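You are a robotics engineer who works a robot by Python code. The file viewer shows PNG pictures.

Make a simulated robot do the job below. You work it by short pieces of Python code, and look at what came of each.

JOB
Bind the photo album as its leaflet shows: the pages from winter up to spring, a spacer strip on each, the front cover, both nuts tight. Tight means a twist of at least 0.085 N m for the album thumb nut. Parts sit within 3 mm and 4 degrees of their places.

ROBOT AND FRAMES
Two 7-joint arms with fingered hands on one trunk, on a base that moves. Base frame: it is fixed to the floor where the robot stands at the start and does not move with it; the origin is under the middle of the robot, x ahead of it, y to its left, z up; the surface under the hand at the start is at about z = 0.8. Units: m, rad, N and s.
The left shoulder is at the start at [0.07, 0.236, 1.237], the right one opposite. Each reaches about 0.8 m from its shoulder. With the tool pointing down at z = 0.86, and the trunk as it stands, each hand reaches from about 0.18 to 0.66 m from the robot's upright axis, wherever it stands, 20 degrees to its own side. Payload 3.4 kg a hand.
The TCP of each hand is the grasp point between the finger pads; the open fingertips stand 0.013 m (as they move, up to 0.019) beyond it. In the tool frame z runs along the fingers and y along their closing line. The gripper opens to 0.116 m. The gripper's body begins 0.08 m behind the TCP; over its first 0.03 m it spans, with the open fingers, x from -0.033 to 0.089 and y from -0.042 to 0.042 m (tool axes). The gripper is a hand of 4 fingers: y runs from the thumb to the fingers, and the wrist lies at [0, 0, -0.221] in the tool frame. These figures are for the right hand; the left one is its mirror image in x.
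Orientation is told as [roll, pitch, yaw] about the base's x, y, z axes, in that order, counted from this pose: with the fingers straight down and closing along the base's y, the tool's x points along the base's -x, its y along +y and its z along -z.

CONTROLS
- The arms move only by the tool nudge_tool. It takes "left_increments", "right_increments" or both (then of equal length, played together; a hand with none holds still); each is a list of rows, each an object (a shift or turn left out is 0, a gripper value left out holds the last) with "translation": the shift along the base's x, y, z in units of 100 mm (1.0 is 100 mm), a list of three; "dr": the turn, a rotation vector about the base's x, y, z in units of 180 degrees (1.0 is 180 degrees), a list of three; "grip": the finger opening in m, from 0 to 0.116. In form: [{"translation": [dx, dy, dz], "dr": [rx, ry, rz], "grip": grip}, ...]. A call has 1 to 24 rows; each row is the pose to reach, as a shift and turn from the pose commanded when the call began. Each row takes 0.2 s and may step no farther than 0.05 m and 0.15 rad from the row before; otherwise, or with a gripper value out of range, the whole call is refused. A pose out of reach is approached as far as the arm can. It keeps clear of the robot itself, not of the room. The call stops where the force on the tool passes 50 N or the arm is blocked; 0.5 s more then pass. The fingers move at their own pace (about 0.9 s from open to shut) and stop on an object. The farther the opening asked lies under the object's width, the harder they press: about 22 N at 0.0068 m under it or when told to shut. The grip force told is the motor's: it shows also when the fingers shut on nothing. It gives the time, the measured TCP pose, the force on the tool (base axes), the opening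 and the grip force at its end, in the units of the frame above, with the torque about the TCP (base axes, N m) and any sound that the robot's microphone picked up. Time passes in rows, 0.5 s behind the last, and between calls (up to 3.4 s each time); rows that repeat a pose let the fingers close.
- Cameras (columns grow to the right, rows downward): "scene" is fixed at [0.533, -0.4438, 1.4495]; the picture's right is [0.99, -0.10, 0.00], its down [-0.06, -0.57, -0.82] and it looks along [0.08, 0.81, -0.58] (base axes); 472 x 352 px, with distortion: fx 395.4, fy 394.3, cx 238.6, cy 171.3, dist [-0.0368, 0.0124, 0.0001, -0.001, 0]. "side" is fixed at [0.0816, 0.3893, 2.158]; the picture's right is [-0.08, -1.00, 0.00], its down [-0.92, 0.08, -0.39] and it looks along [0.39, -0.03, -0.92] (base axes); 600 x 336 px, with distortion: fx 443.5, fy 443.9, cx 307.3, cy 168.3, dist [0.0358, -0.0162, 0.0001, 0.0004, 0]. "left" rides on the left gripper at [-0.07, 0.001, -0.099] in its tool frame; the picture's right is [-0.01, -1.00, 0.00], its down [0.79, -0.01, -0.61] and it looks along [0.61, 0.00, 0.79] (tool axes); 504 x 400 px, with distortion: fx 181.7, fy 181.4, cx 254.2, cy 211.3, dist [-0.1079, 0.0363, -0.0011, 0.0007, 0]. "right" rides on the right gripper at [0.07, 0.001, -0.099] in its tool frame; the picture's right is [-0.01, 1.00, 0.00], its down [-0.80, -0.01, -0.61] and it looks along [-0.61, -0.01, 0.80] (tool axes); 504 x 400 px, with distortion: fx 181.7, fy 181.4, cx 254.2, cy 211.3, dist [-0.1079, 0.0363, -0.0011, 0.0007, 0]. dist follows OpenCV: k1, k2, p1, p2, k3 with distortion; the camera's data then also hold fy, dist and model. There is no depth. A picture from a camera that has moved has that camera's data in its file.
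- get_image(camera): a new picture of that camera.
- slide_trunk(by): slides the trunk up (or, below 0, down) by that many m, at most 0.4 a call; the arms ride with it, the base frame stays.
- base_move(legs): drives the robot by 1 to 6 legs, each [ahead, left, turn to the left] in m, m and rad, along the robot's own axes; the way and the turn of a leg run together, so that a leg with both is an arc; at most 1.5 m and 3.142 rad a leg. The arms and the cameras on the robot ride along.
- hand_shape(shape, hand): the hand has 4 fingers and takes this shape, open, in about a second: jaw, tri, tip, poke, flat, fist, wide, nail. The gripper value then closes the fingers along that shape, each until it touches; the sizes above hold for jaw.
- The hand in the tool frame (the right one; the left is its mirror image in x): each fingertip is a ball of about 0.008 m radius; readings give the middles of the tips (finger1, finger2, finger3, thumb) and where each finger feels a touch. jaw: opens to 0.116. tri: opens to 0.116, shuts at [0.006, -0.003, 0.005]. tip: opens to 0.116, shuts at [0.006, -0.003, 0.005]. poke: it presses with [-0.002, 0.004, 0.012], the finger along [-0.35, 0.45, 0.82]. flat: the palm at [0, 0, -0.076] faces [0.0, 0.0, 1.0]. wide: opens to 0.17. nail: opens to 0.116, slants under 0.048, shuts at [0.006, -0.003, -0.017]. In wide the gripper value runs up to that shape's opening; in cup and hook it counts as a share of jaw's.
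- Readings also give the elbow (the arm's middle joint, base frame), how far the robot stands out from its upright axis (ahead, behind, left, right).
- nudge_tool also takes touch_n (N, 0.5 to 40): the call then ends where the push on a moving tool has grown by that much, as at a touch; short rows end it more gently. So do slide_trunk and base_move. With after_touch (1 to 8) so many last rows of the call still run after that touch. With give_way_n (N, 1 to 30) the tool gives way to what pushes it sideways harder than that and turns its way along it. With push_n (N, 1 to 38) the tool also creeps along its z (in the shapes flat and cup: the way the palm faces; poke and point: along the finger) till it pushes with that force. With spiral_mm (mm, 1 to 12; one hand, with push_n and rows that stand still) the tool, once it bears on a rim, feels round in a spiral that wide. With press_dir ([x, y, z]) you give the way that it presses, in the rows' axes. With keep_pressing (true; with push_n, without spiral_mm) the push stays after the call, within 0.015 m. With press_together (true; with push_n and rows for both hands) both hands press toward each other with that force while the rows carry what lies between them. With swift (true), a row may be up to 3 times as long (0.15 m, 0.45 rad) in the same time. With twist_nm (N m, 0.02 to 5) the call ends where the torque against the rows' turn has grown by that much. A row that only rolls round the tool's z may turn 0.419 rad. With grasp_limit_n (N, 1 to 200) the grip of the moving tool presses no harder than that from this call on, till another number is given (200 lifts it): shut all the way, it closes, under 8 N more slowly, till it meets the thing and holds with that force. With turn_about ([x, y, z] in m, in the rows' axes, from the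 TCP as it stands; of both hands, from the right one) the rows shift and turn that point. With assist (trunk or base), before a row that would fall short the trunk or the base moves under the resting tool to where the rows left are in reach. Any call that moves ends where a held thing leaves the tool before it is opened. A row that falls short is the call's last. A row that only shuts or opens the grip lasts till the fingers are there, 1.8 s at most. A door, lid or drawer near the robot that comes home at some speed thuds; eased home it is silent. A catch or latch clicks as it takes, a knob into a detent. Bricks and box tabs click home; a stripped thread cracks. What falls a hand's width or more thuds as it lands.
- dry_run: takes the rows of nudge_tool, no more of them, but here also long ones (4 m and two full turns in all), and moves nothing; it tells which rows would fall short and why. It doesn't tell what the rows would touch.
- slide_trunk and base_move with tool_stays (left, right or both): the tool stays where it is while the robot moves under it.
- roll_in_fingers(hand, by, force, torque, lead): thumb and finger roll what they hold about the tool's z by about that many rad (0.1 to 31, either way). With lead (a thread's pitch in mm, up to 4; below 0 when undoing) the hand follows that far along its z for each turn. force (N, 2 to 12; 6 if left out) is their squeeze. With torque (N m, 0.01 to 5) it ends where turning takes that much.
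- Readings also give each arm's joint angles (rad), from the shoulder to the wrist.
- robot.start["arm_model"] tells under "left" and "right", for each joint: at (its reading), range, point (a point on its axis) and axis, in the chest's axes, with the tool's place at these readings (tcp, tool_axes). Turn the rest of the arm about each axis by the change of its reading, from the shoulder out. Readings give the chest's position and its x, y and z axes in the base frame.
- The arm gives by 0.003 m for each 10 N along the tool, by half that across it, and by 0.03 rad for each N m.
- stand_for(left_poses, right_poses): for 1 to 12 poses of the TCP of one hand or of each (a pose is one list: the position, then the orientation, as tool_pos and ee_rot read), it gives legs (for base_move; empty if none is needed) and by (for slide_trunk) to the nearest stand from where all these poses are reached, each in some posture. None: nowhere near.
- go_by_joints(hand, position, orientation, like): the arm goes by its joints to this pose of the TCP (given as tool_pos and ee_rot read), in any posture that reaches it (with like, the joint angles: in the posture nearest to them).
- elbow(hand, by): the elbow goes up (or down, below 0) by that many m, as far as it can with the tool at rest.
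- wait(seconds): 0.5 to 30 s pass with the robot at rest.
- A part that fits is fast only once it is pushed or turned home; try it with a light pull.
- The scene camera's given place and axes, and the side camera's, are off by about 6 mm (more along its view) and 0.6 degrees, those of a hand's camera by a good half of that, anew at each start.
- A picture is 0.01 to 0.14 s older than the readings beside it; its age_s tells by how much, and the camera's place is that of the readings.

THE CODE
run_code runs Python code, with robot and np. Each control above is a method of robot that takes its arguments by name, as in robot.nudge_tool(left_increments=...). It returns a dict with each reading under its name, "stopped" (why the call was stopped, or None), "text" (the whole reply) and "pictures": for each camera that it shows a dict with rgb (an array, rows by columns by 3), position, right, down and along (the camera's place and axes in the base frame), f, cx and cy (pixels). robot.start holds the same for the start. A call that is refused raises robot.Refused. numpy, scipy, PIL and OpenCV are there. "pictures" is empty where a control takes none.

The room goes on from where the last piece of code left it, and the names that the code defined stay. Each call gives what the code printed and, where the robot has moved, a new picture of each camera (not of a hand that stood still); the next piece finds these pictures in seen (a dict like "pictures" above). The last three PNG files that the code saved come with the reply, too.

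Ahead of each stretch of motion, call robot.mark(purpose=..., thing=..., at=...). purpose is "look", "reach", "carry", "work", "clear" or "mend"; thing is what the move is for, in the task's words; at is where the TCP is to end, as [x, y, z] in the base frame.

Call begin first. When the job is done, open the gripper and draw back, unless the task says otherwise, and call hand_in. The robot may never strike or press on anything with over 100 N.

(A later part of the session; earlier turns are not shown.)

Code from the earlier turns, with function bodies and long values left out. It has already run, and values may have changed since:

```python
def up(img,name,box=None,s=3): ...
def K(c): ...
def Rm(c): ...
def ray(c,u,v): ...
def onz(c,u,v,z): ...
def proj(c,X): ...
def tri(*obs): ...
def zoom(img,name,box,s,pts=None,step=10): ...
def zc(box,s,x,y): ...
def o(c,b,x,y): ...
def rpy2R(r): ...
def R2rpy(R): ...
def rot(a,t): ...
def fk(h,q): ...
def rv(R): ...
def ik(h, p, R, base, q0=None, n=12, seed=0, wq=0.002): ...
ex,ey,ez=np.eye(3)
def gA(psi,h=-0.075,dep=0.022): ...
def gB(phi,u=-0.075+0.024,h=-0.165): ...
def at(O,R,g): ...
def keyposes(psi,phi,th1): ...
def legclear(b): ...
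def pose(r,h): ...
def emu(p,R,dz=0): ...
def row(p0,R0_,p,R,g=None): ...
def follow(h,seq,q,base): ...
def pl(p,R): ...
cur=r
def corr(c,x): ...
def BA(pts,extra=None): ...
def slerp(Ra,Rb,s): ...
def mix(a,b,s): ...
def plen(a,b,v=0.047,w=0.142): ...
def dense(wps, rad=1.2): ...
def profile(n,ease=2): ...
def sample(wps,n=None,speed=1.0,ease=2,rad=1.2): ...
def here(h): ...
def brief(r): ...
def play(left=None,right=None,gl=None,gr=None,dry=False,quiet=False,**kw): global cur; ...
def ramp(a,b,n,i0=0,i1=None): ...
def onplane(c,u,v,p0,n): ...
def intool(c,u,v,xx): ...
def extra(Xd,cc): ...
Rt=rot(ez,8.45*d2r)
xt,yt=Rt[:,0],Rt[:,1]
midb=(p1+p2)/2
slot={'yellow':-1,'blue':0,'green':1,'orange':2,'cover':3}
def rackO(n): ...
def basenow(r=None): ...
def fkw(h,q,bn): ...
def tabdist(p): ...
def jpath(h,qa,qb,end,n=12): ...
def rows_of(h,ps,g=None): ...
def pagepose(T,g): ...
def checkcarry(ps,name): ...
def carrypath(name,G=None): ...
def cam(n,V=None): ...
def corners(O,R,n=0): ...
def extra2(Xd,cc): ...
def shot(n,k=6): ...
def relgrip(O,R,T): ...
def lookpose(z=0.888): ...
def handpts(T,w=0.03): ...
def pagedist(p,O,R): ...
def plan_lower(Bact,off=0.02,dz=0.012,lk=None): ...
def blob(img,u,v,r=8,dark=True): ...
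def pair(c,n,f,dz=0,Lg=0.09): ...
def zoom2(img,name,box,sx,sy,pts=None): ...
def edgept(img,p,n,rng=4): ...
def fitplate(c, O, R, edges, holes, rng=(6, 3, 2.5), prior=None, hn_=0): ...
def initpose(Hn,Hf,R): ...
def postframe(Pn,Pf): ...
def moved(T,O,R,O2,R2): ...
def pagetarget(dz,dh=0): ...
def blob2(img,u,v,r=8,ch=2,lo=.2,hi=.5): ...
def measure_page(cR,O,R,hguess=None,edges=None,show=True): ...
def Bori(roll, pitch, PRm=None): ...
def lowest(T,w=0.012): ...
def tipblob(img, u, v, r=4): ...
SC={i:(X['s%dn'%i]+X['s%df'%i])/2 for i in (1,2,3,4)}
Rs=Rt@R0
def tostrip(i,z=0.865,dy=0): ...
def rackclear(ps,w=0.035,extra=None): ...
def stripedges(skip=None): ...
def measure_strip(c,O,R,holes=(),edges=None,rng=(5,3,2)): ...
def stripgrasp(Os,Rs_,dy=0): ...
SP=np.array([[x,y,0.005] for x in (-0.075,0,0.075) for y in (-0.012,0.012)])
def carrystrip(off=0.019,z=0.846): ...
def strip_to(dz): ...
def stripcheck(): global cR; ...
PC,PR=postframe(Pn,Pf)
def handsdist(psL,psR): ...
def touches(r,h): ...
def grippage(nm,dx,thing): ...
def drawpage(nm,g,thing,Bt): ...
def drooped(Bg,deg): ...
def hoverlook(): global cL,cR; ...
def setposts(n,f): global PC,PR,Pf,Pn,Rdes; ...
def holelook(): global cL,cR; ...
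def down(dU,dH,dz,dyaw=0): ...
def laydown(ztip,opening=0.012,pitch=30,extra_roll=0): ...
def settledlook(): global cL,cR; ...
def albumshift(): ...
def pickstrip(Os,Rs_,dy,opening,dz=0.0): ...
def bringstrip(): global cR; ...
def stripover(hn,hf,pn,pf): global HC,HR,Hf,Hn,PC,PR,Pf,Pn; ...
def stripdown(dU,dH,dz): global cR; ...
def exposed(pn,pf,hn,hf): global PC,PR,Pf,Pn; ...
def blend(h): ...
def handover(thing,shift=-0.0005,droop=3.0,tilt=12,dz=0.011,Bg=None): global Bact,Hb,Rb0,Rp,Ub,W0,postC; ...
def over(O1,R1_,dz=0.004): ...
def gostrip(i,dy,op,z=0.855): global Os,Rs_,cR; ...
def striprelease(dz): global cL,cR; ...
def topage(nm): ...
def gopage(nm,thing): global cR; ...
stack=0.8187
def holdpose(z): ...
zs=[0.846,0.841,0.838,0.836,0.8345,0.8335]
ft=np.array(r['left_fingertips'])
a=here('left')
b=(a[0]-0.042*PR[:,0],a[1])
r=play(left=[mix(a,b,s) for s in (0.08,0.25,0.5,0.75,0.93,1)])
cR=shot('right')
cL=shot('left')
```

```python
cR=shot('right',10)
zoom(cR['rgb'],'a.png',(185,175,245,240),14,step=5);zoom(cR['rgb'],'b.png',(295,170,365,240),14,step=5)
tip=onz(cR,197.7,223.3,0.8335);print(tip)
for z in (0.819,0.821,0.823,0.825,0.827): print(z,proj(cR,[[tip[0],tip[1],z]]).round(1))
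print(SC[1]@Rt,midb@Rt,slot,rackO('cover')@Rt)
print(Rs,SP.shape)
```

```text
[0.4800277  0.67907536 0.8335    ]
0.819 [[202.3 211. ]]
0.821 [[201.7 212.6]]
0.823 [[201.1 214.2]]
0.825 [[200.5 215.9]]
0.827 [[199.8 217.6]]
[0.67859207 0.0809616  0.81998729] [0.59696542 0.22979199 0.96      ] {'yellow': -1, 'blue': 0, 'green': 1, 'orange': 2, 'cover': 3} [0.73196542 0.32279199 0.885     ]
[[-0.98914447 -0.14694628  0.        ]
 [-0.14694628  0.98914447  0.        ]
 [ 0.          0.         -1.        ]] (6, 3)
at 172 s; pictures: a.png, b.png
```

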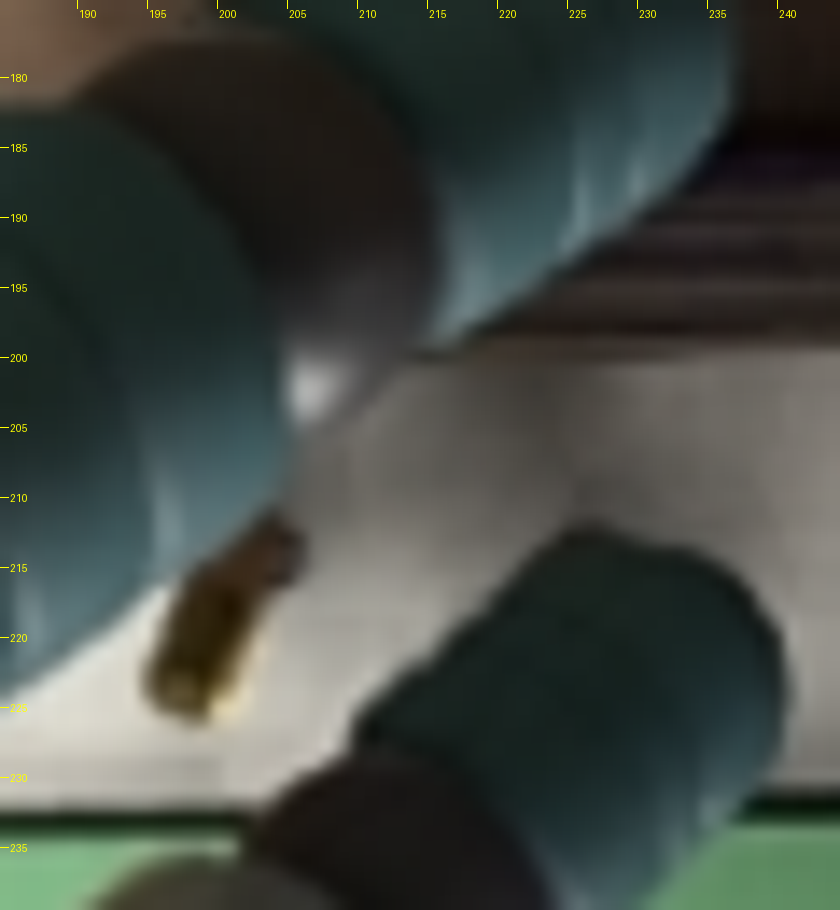

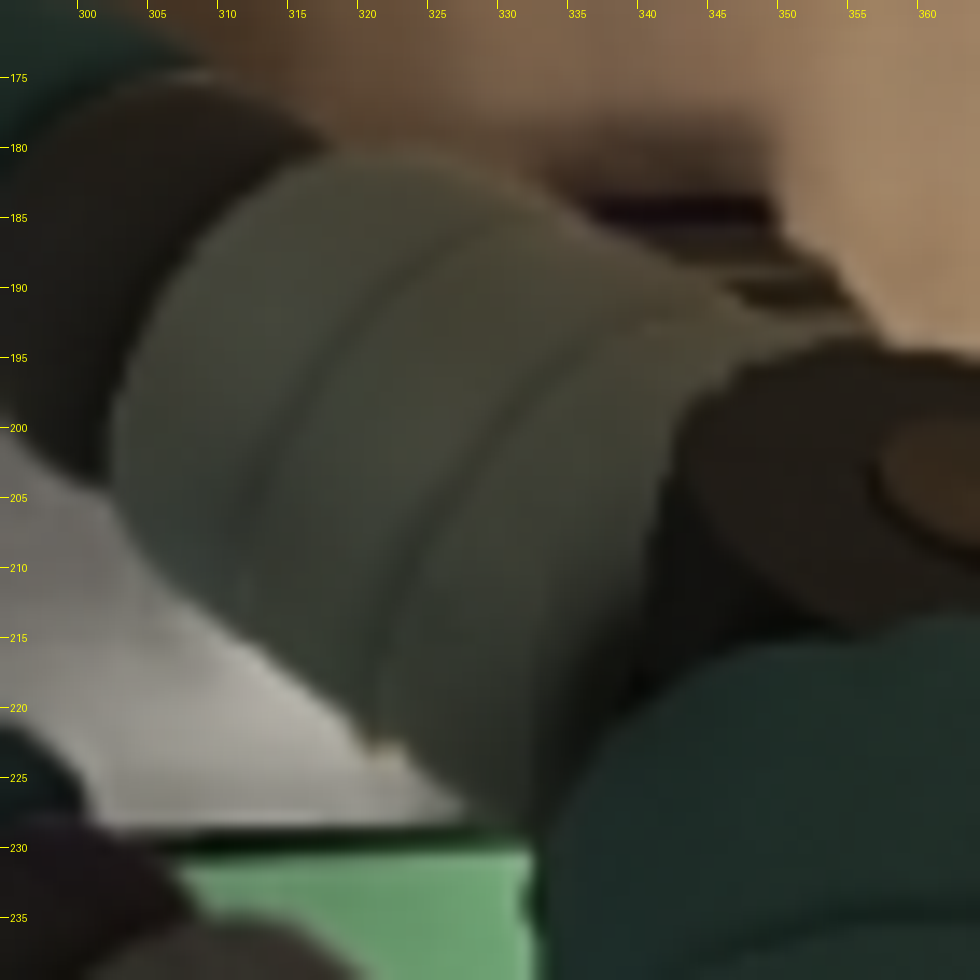

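```python
stack=0.8211
a=here('right');p=SC[1]-0.049*yt;p[2]=0.885
wps=[a,(a[0]+0.04*ez,a[1],0.5),(np.array([0.555,0.56,1.005]),slerp(a[1],Rs,0.2),1.3),(np.array([0.648,0.135,1.005]),slerp(a[1],Rs,0.95),1.2),(p,Rs)]
ps=sample(wps);n=len(ps)
gr=[None]*(n-9)+list(np.linspace(0.035,0.116,7))+[0.116]*2
cl=rackclear([a]+ps,0.116);print(n,cl,[q[0].round(3).tolist() for q in ps[-8:]])
if n<=24 and play(right=ps,dry=True) and cl>0.010:
    robot.mark(purpose="reach",thing="spacer strip",at=(SC[1]-0.042*yt+0.003*ez).tolist())
    r=play(right=ps,gr=gr);print(r['right_fingertips'])
    cR=shot('right',10);up(cR['rgb'],'a.png',s=2.5)
```

```text
19 0.010668671807721304 [[0.613, 0.293, 1.005], [0.622, 0.252, 1.005], [0.631, 0.211, 1.005], [0.641, 0.17, 1.003], [0.651, 0.138, 0.977], [0.659, 0.133, 0.931], [0.664, 0.132, 0.9], [0.667, 0.131, 0.885]]
19 rows: every row is in reach
  err right [-0.7 -1.2  0.4] [ 0.0031 -0.0005 -0.0005]
t 177.4 stopped: None
  left [0.3957, 0.5284, 0.8488] [1.042, -0.159, -1.7] F [0.1, 0.3, -0.7] T [0.0, 0.03, 0.0] w 0.0176 gf 0.0 q [-0.6, 0.201, -0.897, 2.037, 2.25, 0.545, -2.316]
  right [0.6658, 0.1301, 0.8854] [0.003, -0.001, 0.147] F [0.3, 0.6, 0.0] T [0.0, 0.02, -0.02] w 0.1155 gf 0.1 q [0.984, 1.508, -1.368, 1.491, 1.567, -1.183, -1.388]
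  | right joints allow a turn about the tool's z of: [4.363, -1.571]
[[0.0183, 0.0652, 0.0045], [-0.0193, 0.0654, 0.0045], [-0.0197, -0.0665, 0.0059], [0.0179, -0.0671, 0.0044]]
at 177 s; pictures: scene, right, side, a.png
```

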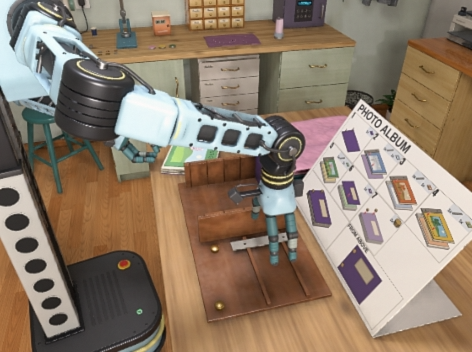

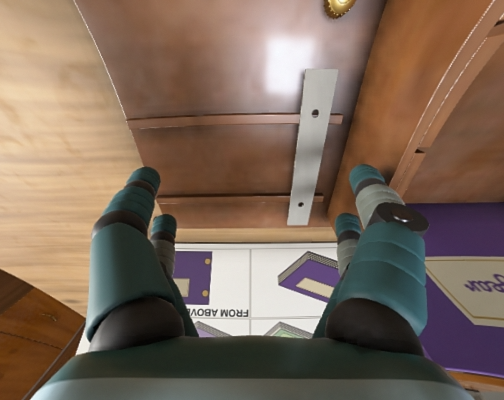

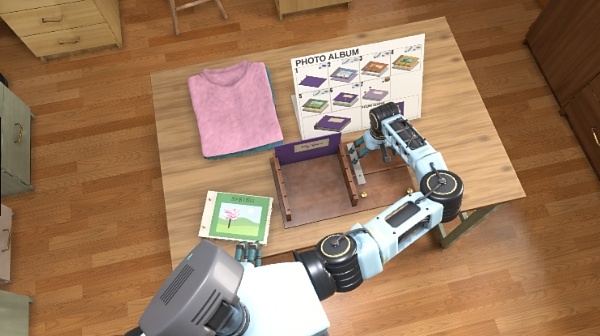

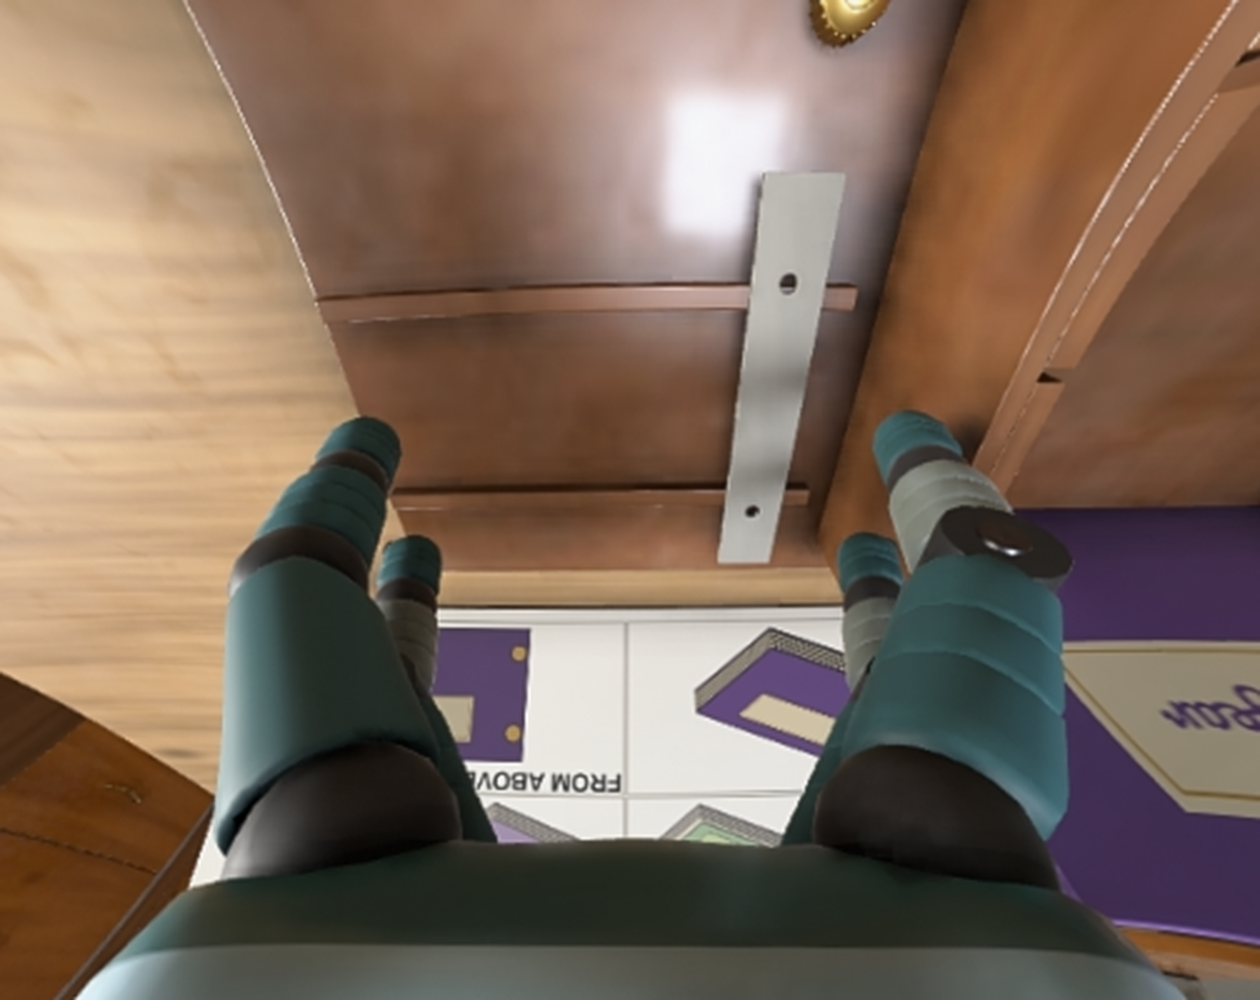

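```python
hn,hf=blob2(cR['rgb'],315,113),blob2(cR['rgb'],300.5,204,r=6)
print(hn,hf,[ (a@Rt).round(4) for a in pair(cR,hn,hf)])
O0=SC[1].copy();O0[2]=0.818
Os,Rs_,E=measure_strip(cR,O0,Rt,holes=[((-0.045,0,0),hn),((0.045,0,0),hf)],edges=[((-0.072,0.012,0),(0.072,0.012,0),14),((-0.072,-0.012,0),(0.072,-0.012,0),14),((-0.075,-0.008,0),(-0.075,0.008,0),5),((0.075,-0.008,0),(0.075,0.008,0),5)])
pT,RT=pose(cur,'right');print('strip',(Os@Rt).round(4),'tcp',(pT@Rt).round(4),'in tool',((Os-pT)@RT).round(4))
for uv in [(385,1),(366,60),(351,120),(338,170),(328,208)]: print('wall foot',(onz(cR,*uv,0.806)@Rt).round(4))
for uv in [(490,2),(450,60),(420,122),(400,167)]: print('wall top',(onz(cR,*uv,0.867)@Rt).round(4))
for uv in [(128,119),(342,115),(156,196),(323,195)]: print('rail',(onz(cR,*uv,0.815)@Rt).round(4))
zoom(cR['rgb'],'a.png',(270,0,500,240),4.5,pts=E);zoom(cR['rgb'],'b.png',(310,0,370,30),16,step=5)
cD=shot('side',8);zoom(cD['rgb'],'c.png',(190,180,285,250),11)
```

```text
(315.04, 112.81, 7.56) (300.38, 204.0, 5.32) [array([0.6344, 0.0806, 0.8183]), array([0.7244, 0.0805, 0.8183])]
strip top [0.6603 0.1796 0.8181] euler [ 0.08 -0.02  8.39] rms 0.96 37
strip [0.6796 0.0806 0.8181] tcp [0.6777 0.0309 0.8854] in tool [-0.0018  0.0496  0.0674]
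wall foot [0.571  0.1179 0.806 ]
wall foot [0.5987 0.1174 0.806 ]
wall foot [0.6415 0.118  0.806 ]
wall foot [0.6902 0.1181 0.806 ]
wall foot [0.7394 0.1188 0.806 ]
wall top [0.59   0.1283 0.867 ]
wall top [0.6044 0.1277 0.867 ]
wall top [0.631  0.1298 0.867 ]
wall top [0.6595 0.1311 0.867 ]
rail [ 0.6356 -0.076   0.815 ]
rail [0.6361 0.1047 0.815 ]
rail [ 0.7137 -0.0766  0.815 ]
rail [0.7152 0.1046 0.815 ]
at 177 s; pictures: a.png, b.png, c.png
```

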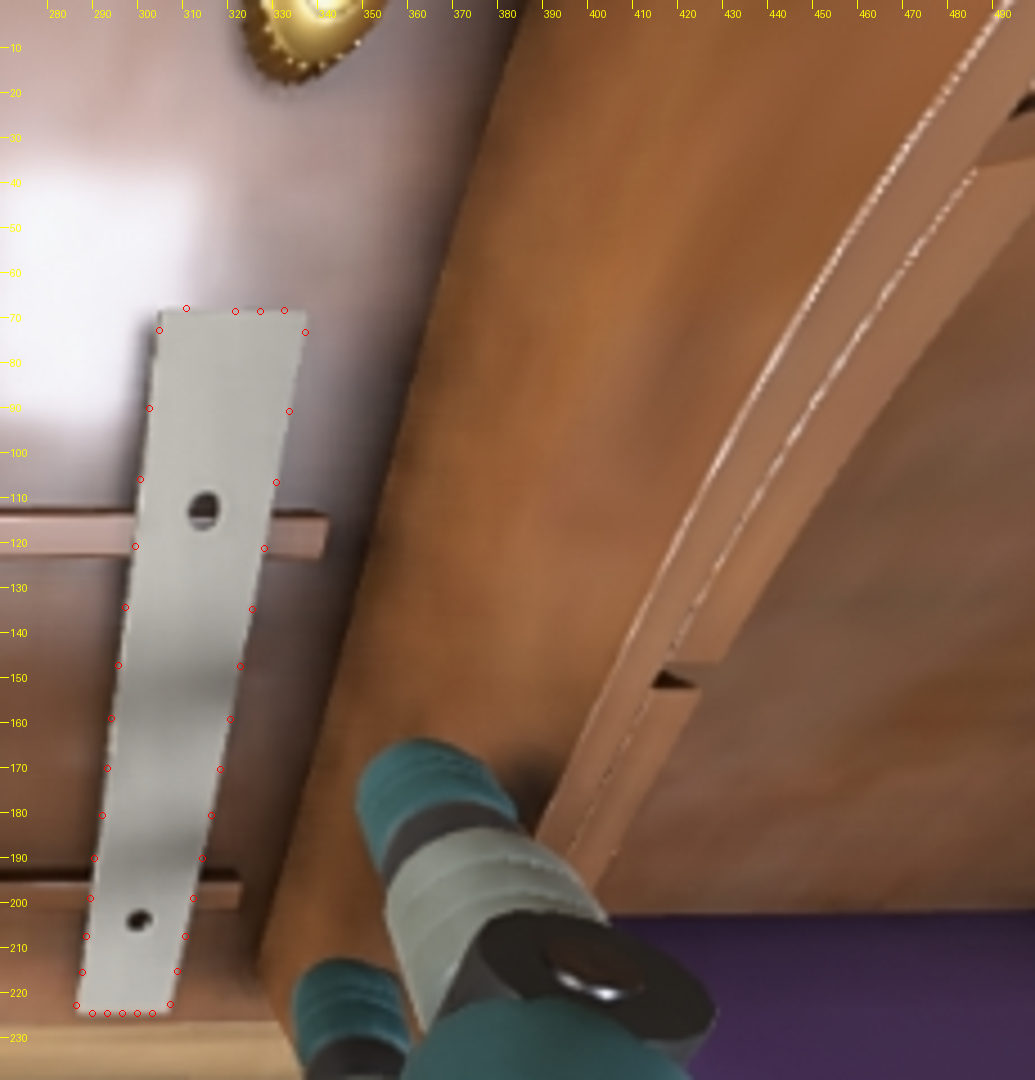

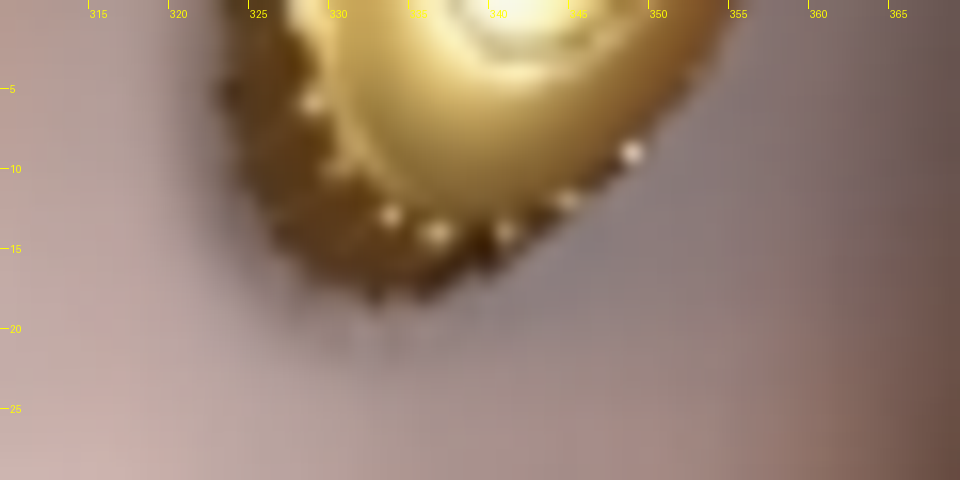

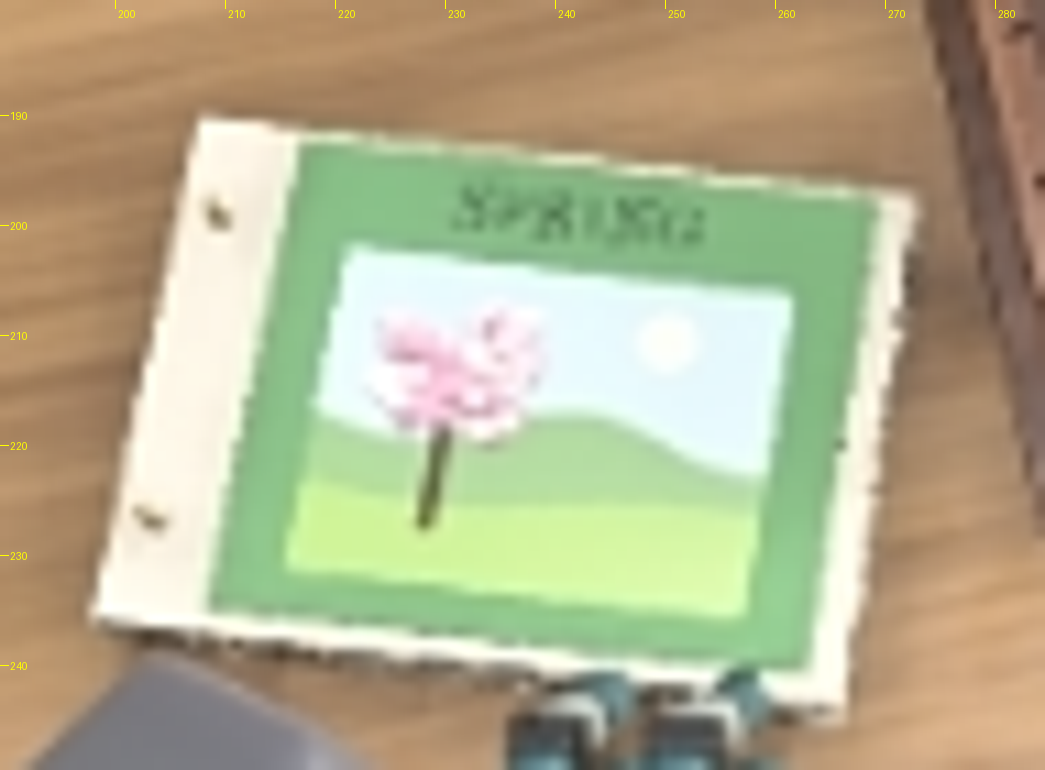

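```python
a=here('right')
g=stripgrasp(Os,Rs_,dy=-0.0416);g=(g[0]+0.0015*ez,g[1]);print((g[0]@Rt).round(4))
ps=sample([a,(g[0]+0.045*ez,g[1],0.3),g],speed=0.35);n=len(ps)
ws=[0.108,0.098,0.086,0.074,0.062,0.050,0.041,0.034]
robot.mark(purpose="reach",thing="spacer strip",at=g[0].tolist())
r=play(right=ps+[g]*len(ws),gr=[0.116]*n+ws);print(r['right_fingertips'],r.get('right_touch'))
cR=shot('right',8)
Os2,Rs2,E=measure_strip(cR,Os-0.037*yt,Rs_,rng=(8,4,2))
pT,RT=pose(cur,'right');print('in tool',((Os2-pT)@RT).round(4))
zoom(cR['rgb'],'a.png',(160,55,400,300),4,pts=E)
```

```text
[0.6804 0.0401 0.8234]
  err right [-0.6 -1.8 -0.2] [-0.001  -0.0001 -0.0009]
t 182.6 stopped: None
  left [0.3958, 0.5285, 0.8488] [1.042, -0.159, -1.7] F [-0.2, 0.7, -0.2] T [-0.03, -0.01, 0.01] w 0.0176 gf 0.1 q [-0.6, 0.201, -0.897, 2.037, 2.248, 0.545, -2.316]
  right [0.6665, 0.1379, 0.8232] [-0.004, 0.001, 0.146] F [0.1, -0.5, -0.1] T [-0.02, 0.01, 0.01] w 0.0341 gf 0.0 q [0.895, 1.389, -1.41, 1.377, 1.543, -1.054, -1.381]
  | left_mean force: [-0.02, -0.05, -0.11]
  | right_mean force: [-0.1, 0.05, -0.07]
  | right joints allow a turn about the tool's z of: [4.363, -1.571]
[[0.0187, 0.0236, 0.0034], [-0.0187, 0.0247, 0.0044], [-0.0193, -0.0252, 0.006], [0.0188, -0.0253, 0.0047]] None
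strip top [0.6664 0.1368 0.818 ] euler [ 0.07 -0.03  9.95] rms 0.89 34
in tool [ 0.0003 -0.001   0.0052]
at 183 s; pictures: scene, right, side, a.png
```

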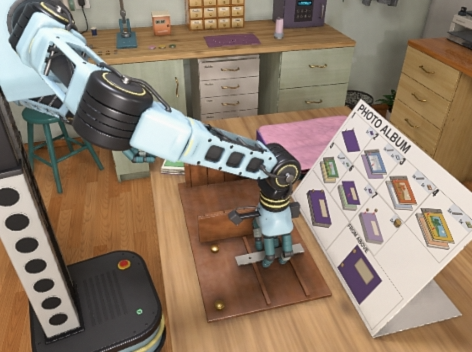

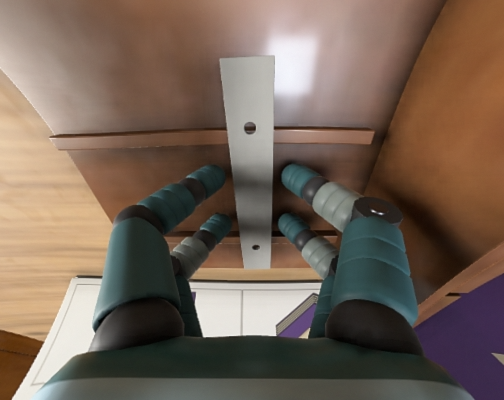

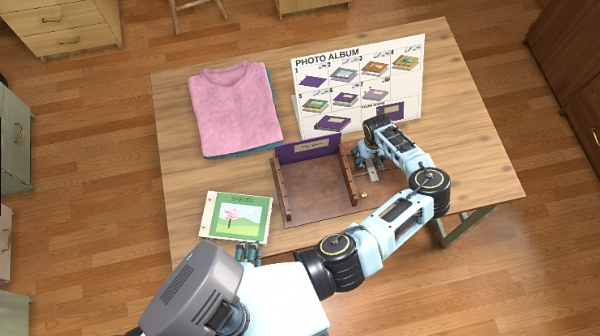

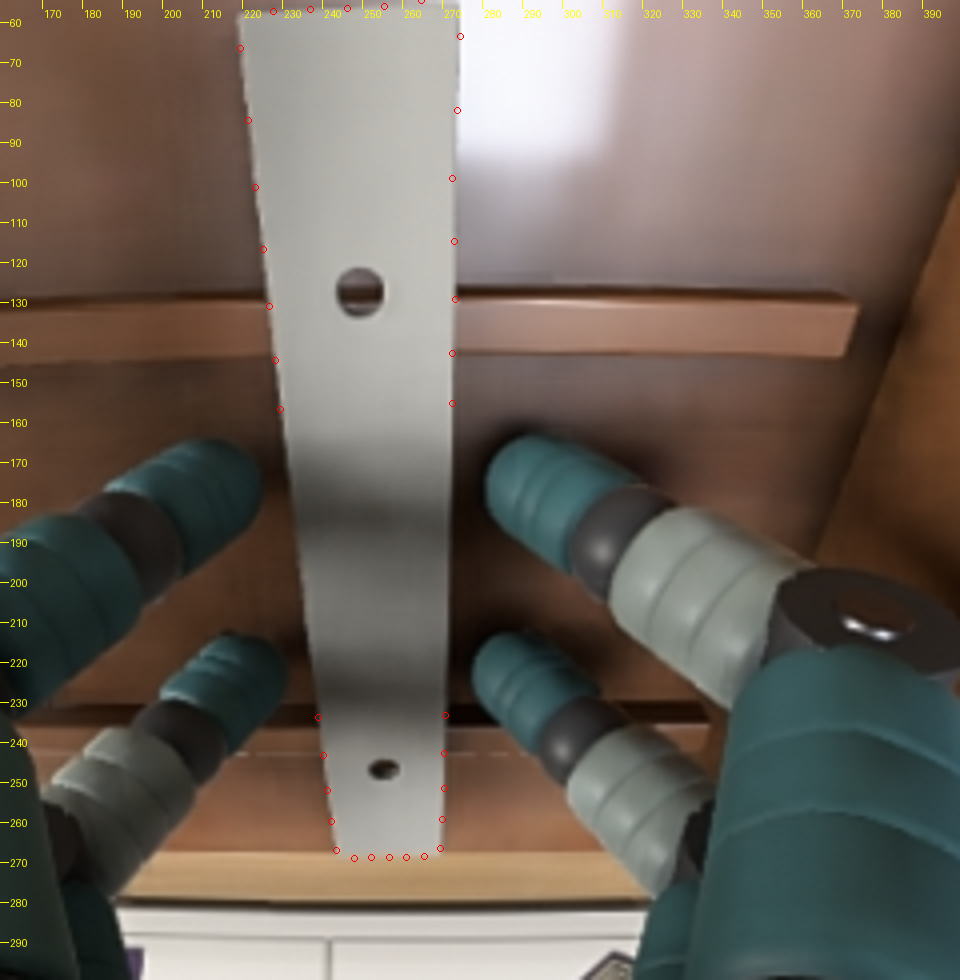

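```python
a=here('right')
r=play(right=[a]*2,gr=[0.019]*2);print(r['right_fingertips'])
if r['right_gripper_force']>5 and touches(r,'right')>=3:
    bringstrip()
    print(cur.get('right_touch'))
```

```text
err right [-0.6 -1.6  0. ] [-0.001  -0.0001 -0.0009]
t 184.1 stopped: None
  left [0.3956, 0.5285, 0.8488] [1.042, -0.159, -1.7] F [0.2, 0.3, -0.4] T [0.03, 0.02, -0.01] w 0.0176 gf 0.1 q [-0.6, 0.201, -0.897, 2.037, 2.248, 0.545, -2.316]
  right [0.6665, 0.1381, 0.8234] [-0.004, 0.001, 0.146] F [-0.3, 0.0, 1.3] T [0.0, -0.01, -0.02] w 0.0224 gf 9.4 q [0.895, 1.389, -1.41, 1.377, 1.543, -1.056, -1.379]
  | left_mean force: [0.04, -0.09, -0.02]
  | right_mean force: [0.05, -0.09, 0.39]
  | right_touch: [[0.019, 0.0113, 0.005], [-0.0191, 0.0114, 0.0051], [-0.0191, -0.0118, 0.0046], [0.0185, -0.0122, 0.0054]]
  | right joints allow a turn about the tool's z of: [4.363, -1.571]
[[0.0185, 0.0174, 0.0034], [-0.0188, 0.0171, 0.0045], [-0.0192, -0.0168, 0.0043], [0.0187, -0.0175, 0.0048]]
20 0.019013248218519983
20 rows: every row is in reach
t 186.1 stopped: stopped in row 8 (right hand): the held thing left the tool; the commanded pose is now the measured one
  left [0.3962, 0.5263, 0.8487] [1.04, -0.156, -1.699] F [-0.3, 0.1, 0.6] T [0.02, 0.01, 0.0] w 0.0176 gf 0.0 q [-0.6, 0.199, -0.899, 2.035, 2.248, 0.545, -2.318]
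  right [0.6388, 0.1812, 0.9937] [-0.004, -0.006, 0.068] F [-0.3, -0.2, -0.4] T [0.04, -0.01, 0.01] w 0.0186 gf 0.0 q [1.04, 1.641, -1.143, 1.829, 1.569, -1.461, -1.093]
  | right joints allow a turn about the tool's z of: [4.014, -1.92]
  | stopped in row 8 (right hand): the held thing left the tool; the commanded pose is now the measured one
None
at 186 s; pictures: scene, right, side, a.png, b.png
```

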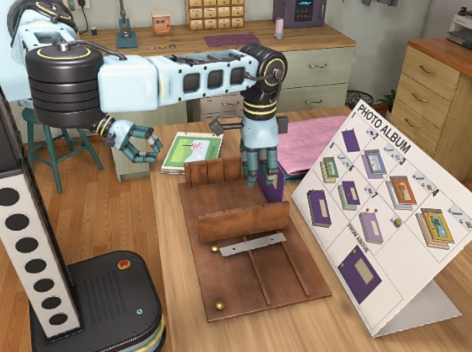

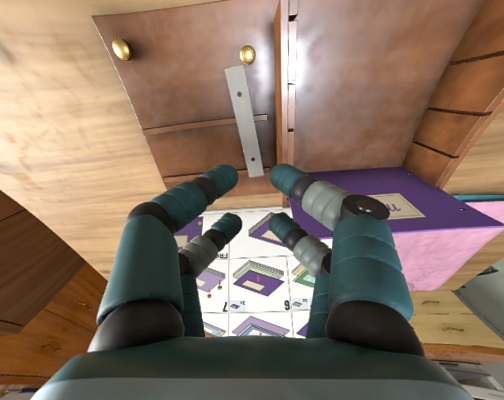

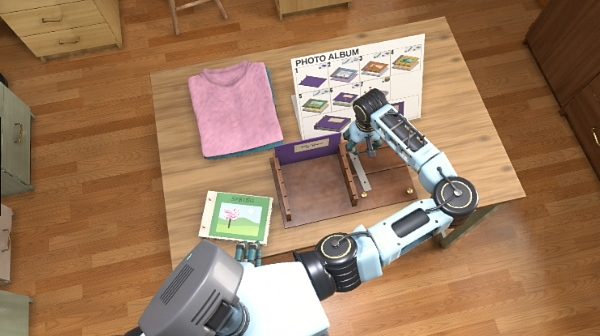

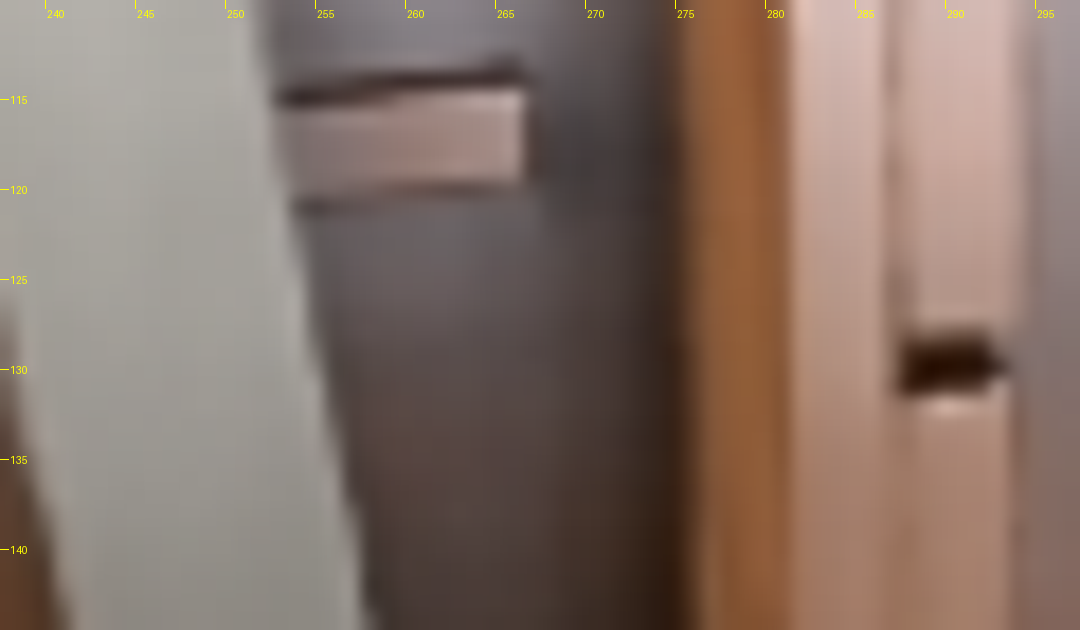

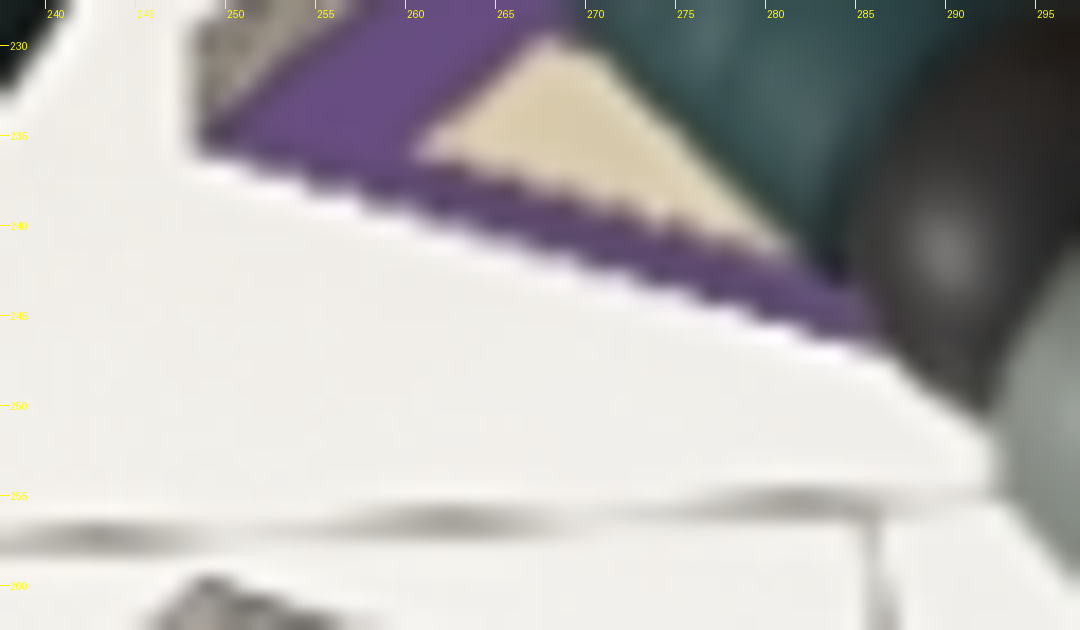

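```python
print(cur['text'][-400:])
cR=shot('right',12);cS=shot('scene',10);cD=shot('side',10)
zoom(cR['rgb'],'a.png',(190,30,310,190),7);zoom(cS['rgb'],'b.png',(195,215,310,320),9);zoom(cD['rgb'],'c.png',(335,135,420,205),12)
```

```text
ut the tool's z of: [4.014, -1.92]
trunk travel left (down, up): [-0.749, 0.191]
robot x, y, heading: [0.1071, 0.5078, 0.348]
stands out: [0.428, 0.263, 0.335, 0.569]
chest position: [0.113, 0.504, 1.2406]
chest axes: [[0.9394, 0.3429, -0.0003], [-0.3429, 0.9394, 0.0027], [0.0012, -0.0024, 1.0]]
stopped in row 8 (right hand): the held thing left the tool; the commanded pose is now the measured one
at 186 s; pictures: a.png, b.png, c.png
```

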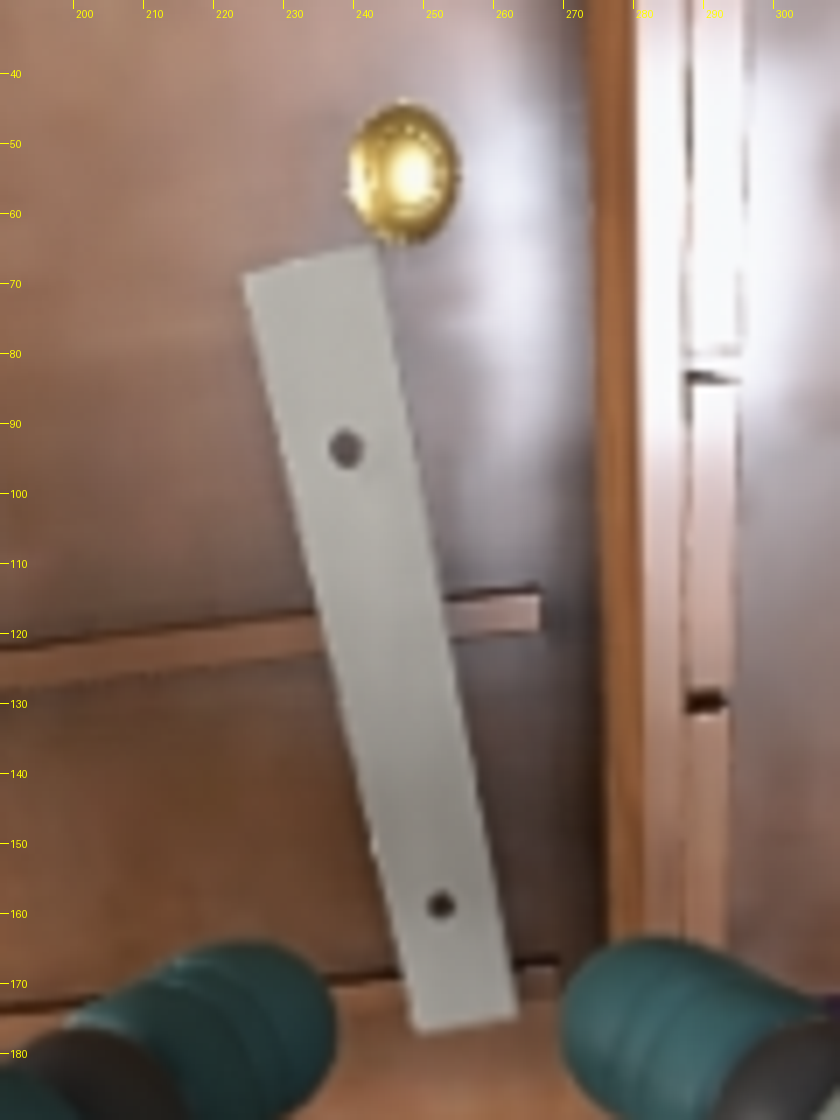

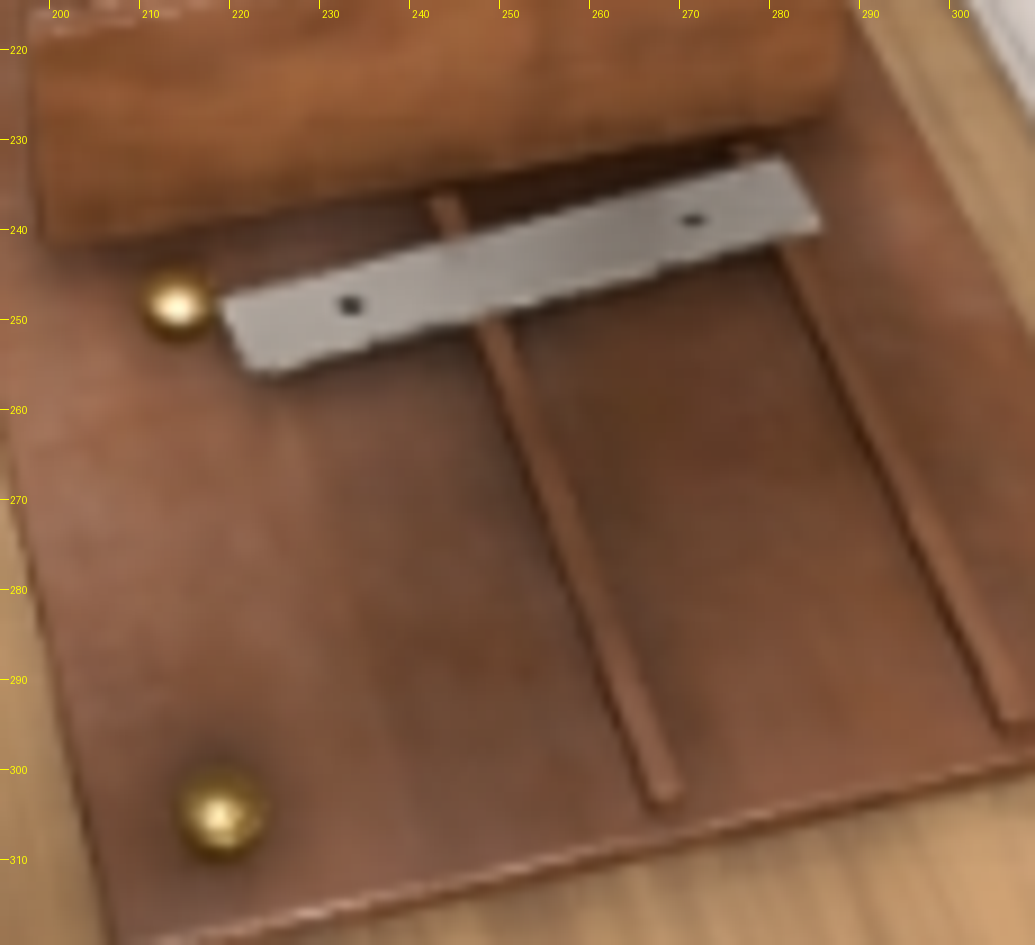

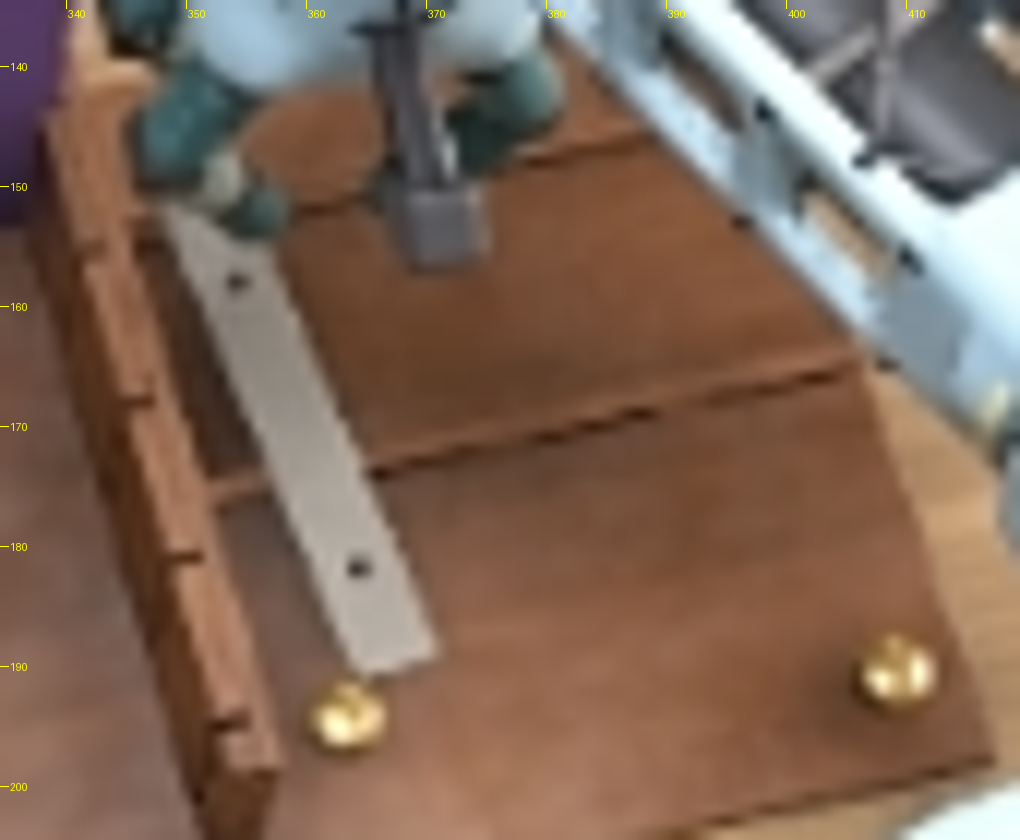

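```python
hn,hf=blob2(cR['rgb'],239,93.7,r=6),blob2(cR['rgb'],252.5,159,r=5)
Hn,Hf=pair(cR,hn,hf);print(hn,hf,(Hn@Rt).round(4),(Hf@Rt).round(4))
O0,R0s=postframe(Hn,Hf)
FULL=[((-0.072,0.012,0),(0.072,0.012,0),14),((-0.072,-0.012,0),(0.072,-0.012,0),14),((-0.075,-0.008,0),(-0.075,0.008,0),5),((0.075,-0.008,0),(0.075,0.008,0),5)]
Os,Rs_,E=measure_strip(cR,O0,R0s,holes=[((-0.045,0,0),hn),((0.045,0,0),hf)],edges=FULL,rng=(3,2,2))
print('strip',(Os@Rt).round(4))
for u in (-0.075,-0.019,0,0.019,0.038,0.075): print(u,((Os+Rs_@np.array([u,0.012,0]))@Rt).round(4))
for uv in [(273.5,40),(275,100),(276.3,160)]: print('wall foot',(onz(cR,*uv,0.806)@Rt).round(4))
for uv in [(280.5,40),(281,100),(281.3,160)]: print('wall top',[(onz(cR,*uv,z)@Rt).round(4) for z in (0.867,0.88)])
for uv in [(266.5,114.8),(266.5,119.8),(268.5,168.5)]: print('rail',(onz(cR,*uv,0.815)@Rt).round(4))
print(cR['position']@Rt)
zoom(cR['rgb'],'a.png',(228,35,268,75),22,step=5);zoom(cR['rgb'],'b.png',(100,28,144,72),20,step=5)
```

```text
(239.01, 93.75, 5.39) (252.5, 158.85, 4.36) [0.6076 0.0702 0.8179] [0.6971 0.0789 0.8179]
strip top [0.6343 0.1698 0.8178] euler [ 0.   -0.03 14.15] rms 0.42 38
strip [0.6524 0.0747 0.8178]
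-0.075 [0.5766 0.0792 0.8177]
-0.019 [0.6323 0.0848 0.8178]
0 [0.6512 0.0867 0.8178]
0.019 [0.6701 0.0886 0.8178]
0.038 [0.689  0.0904 0.8178]
0.075 [0.7258 0.0941 0.8178]
wall foot [0.5564 0.1171 0.806 ]
wall foot [0.6202 0.1169 0.806 ]
wall foot [0.707  0.1163 0.806 ]
wall top [array([0.5647, 0.1184, 0.867 ]), array([0.5663, 0.117 , 0.88  ])]
wall top [array([0.6146, 0.1182, 0.867 ]), array([0.6132, 0.1167, 0.88  ])]
wall top [array([0.6825, 0.1177, 0.867 ]), array([0.6772, 0.1163, 0.88  ])]
rail [0.6366 0.104  0.815 ]
rail [0.6431 0.1036 0.815 ]
rail [0.7167 0.1028 0.815 ]
[0.59195647 0.09362579 1.08669084]
at 186 s; pictures: a.png, b.png
```

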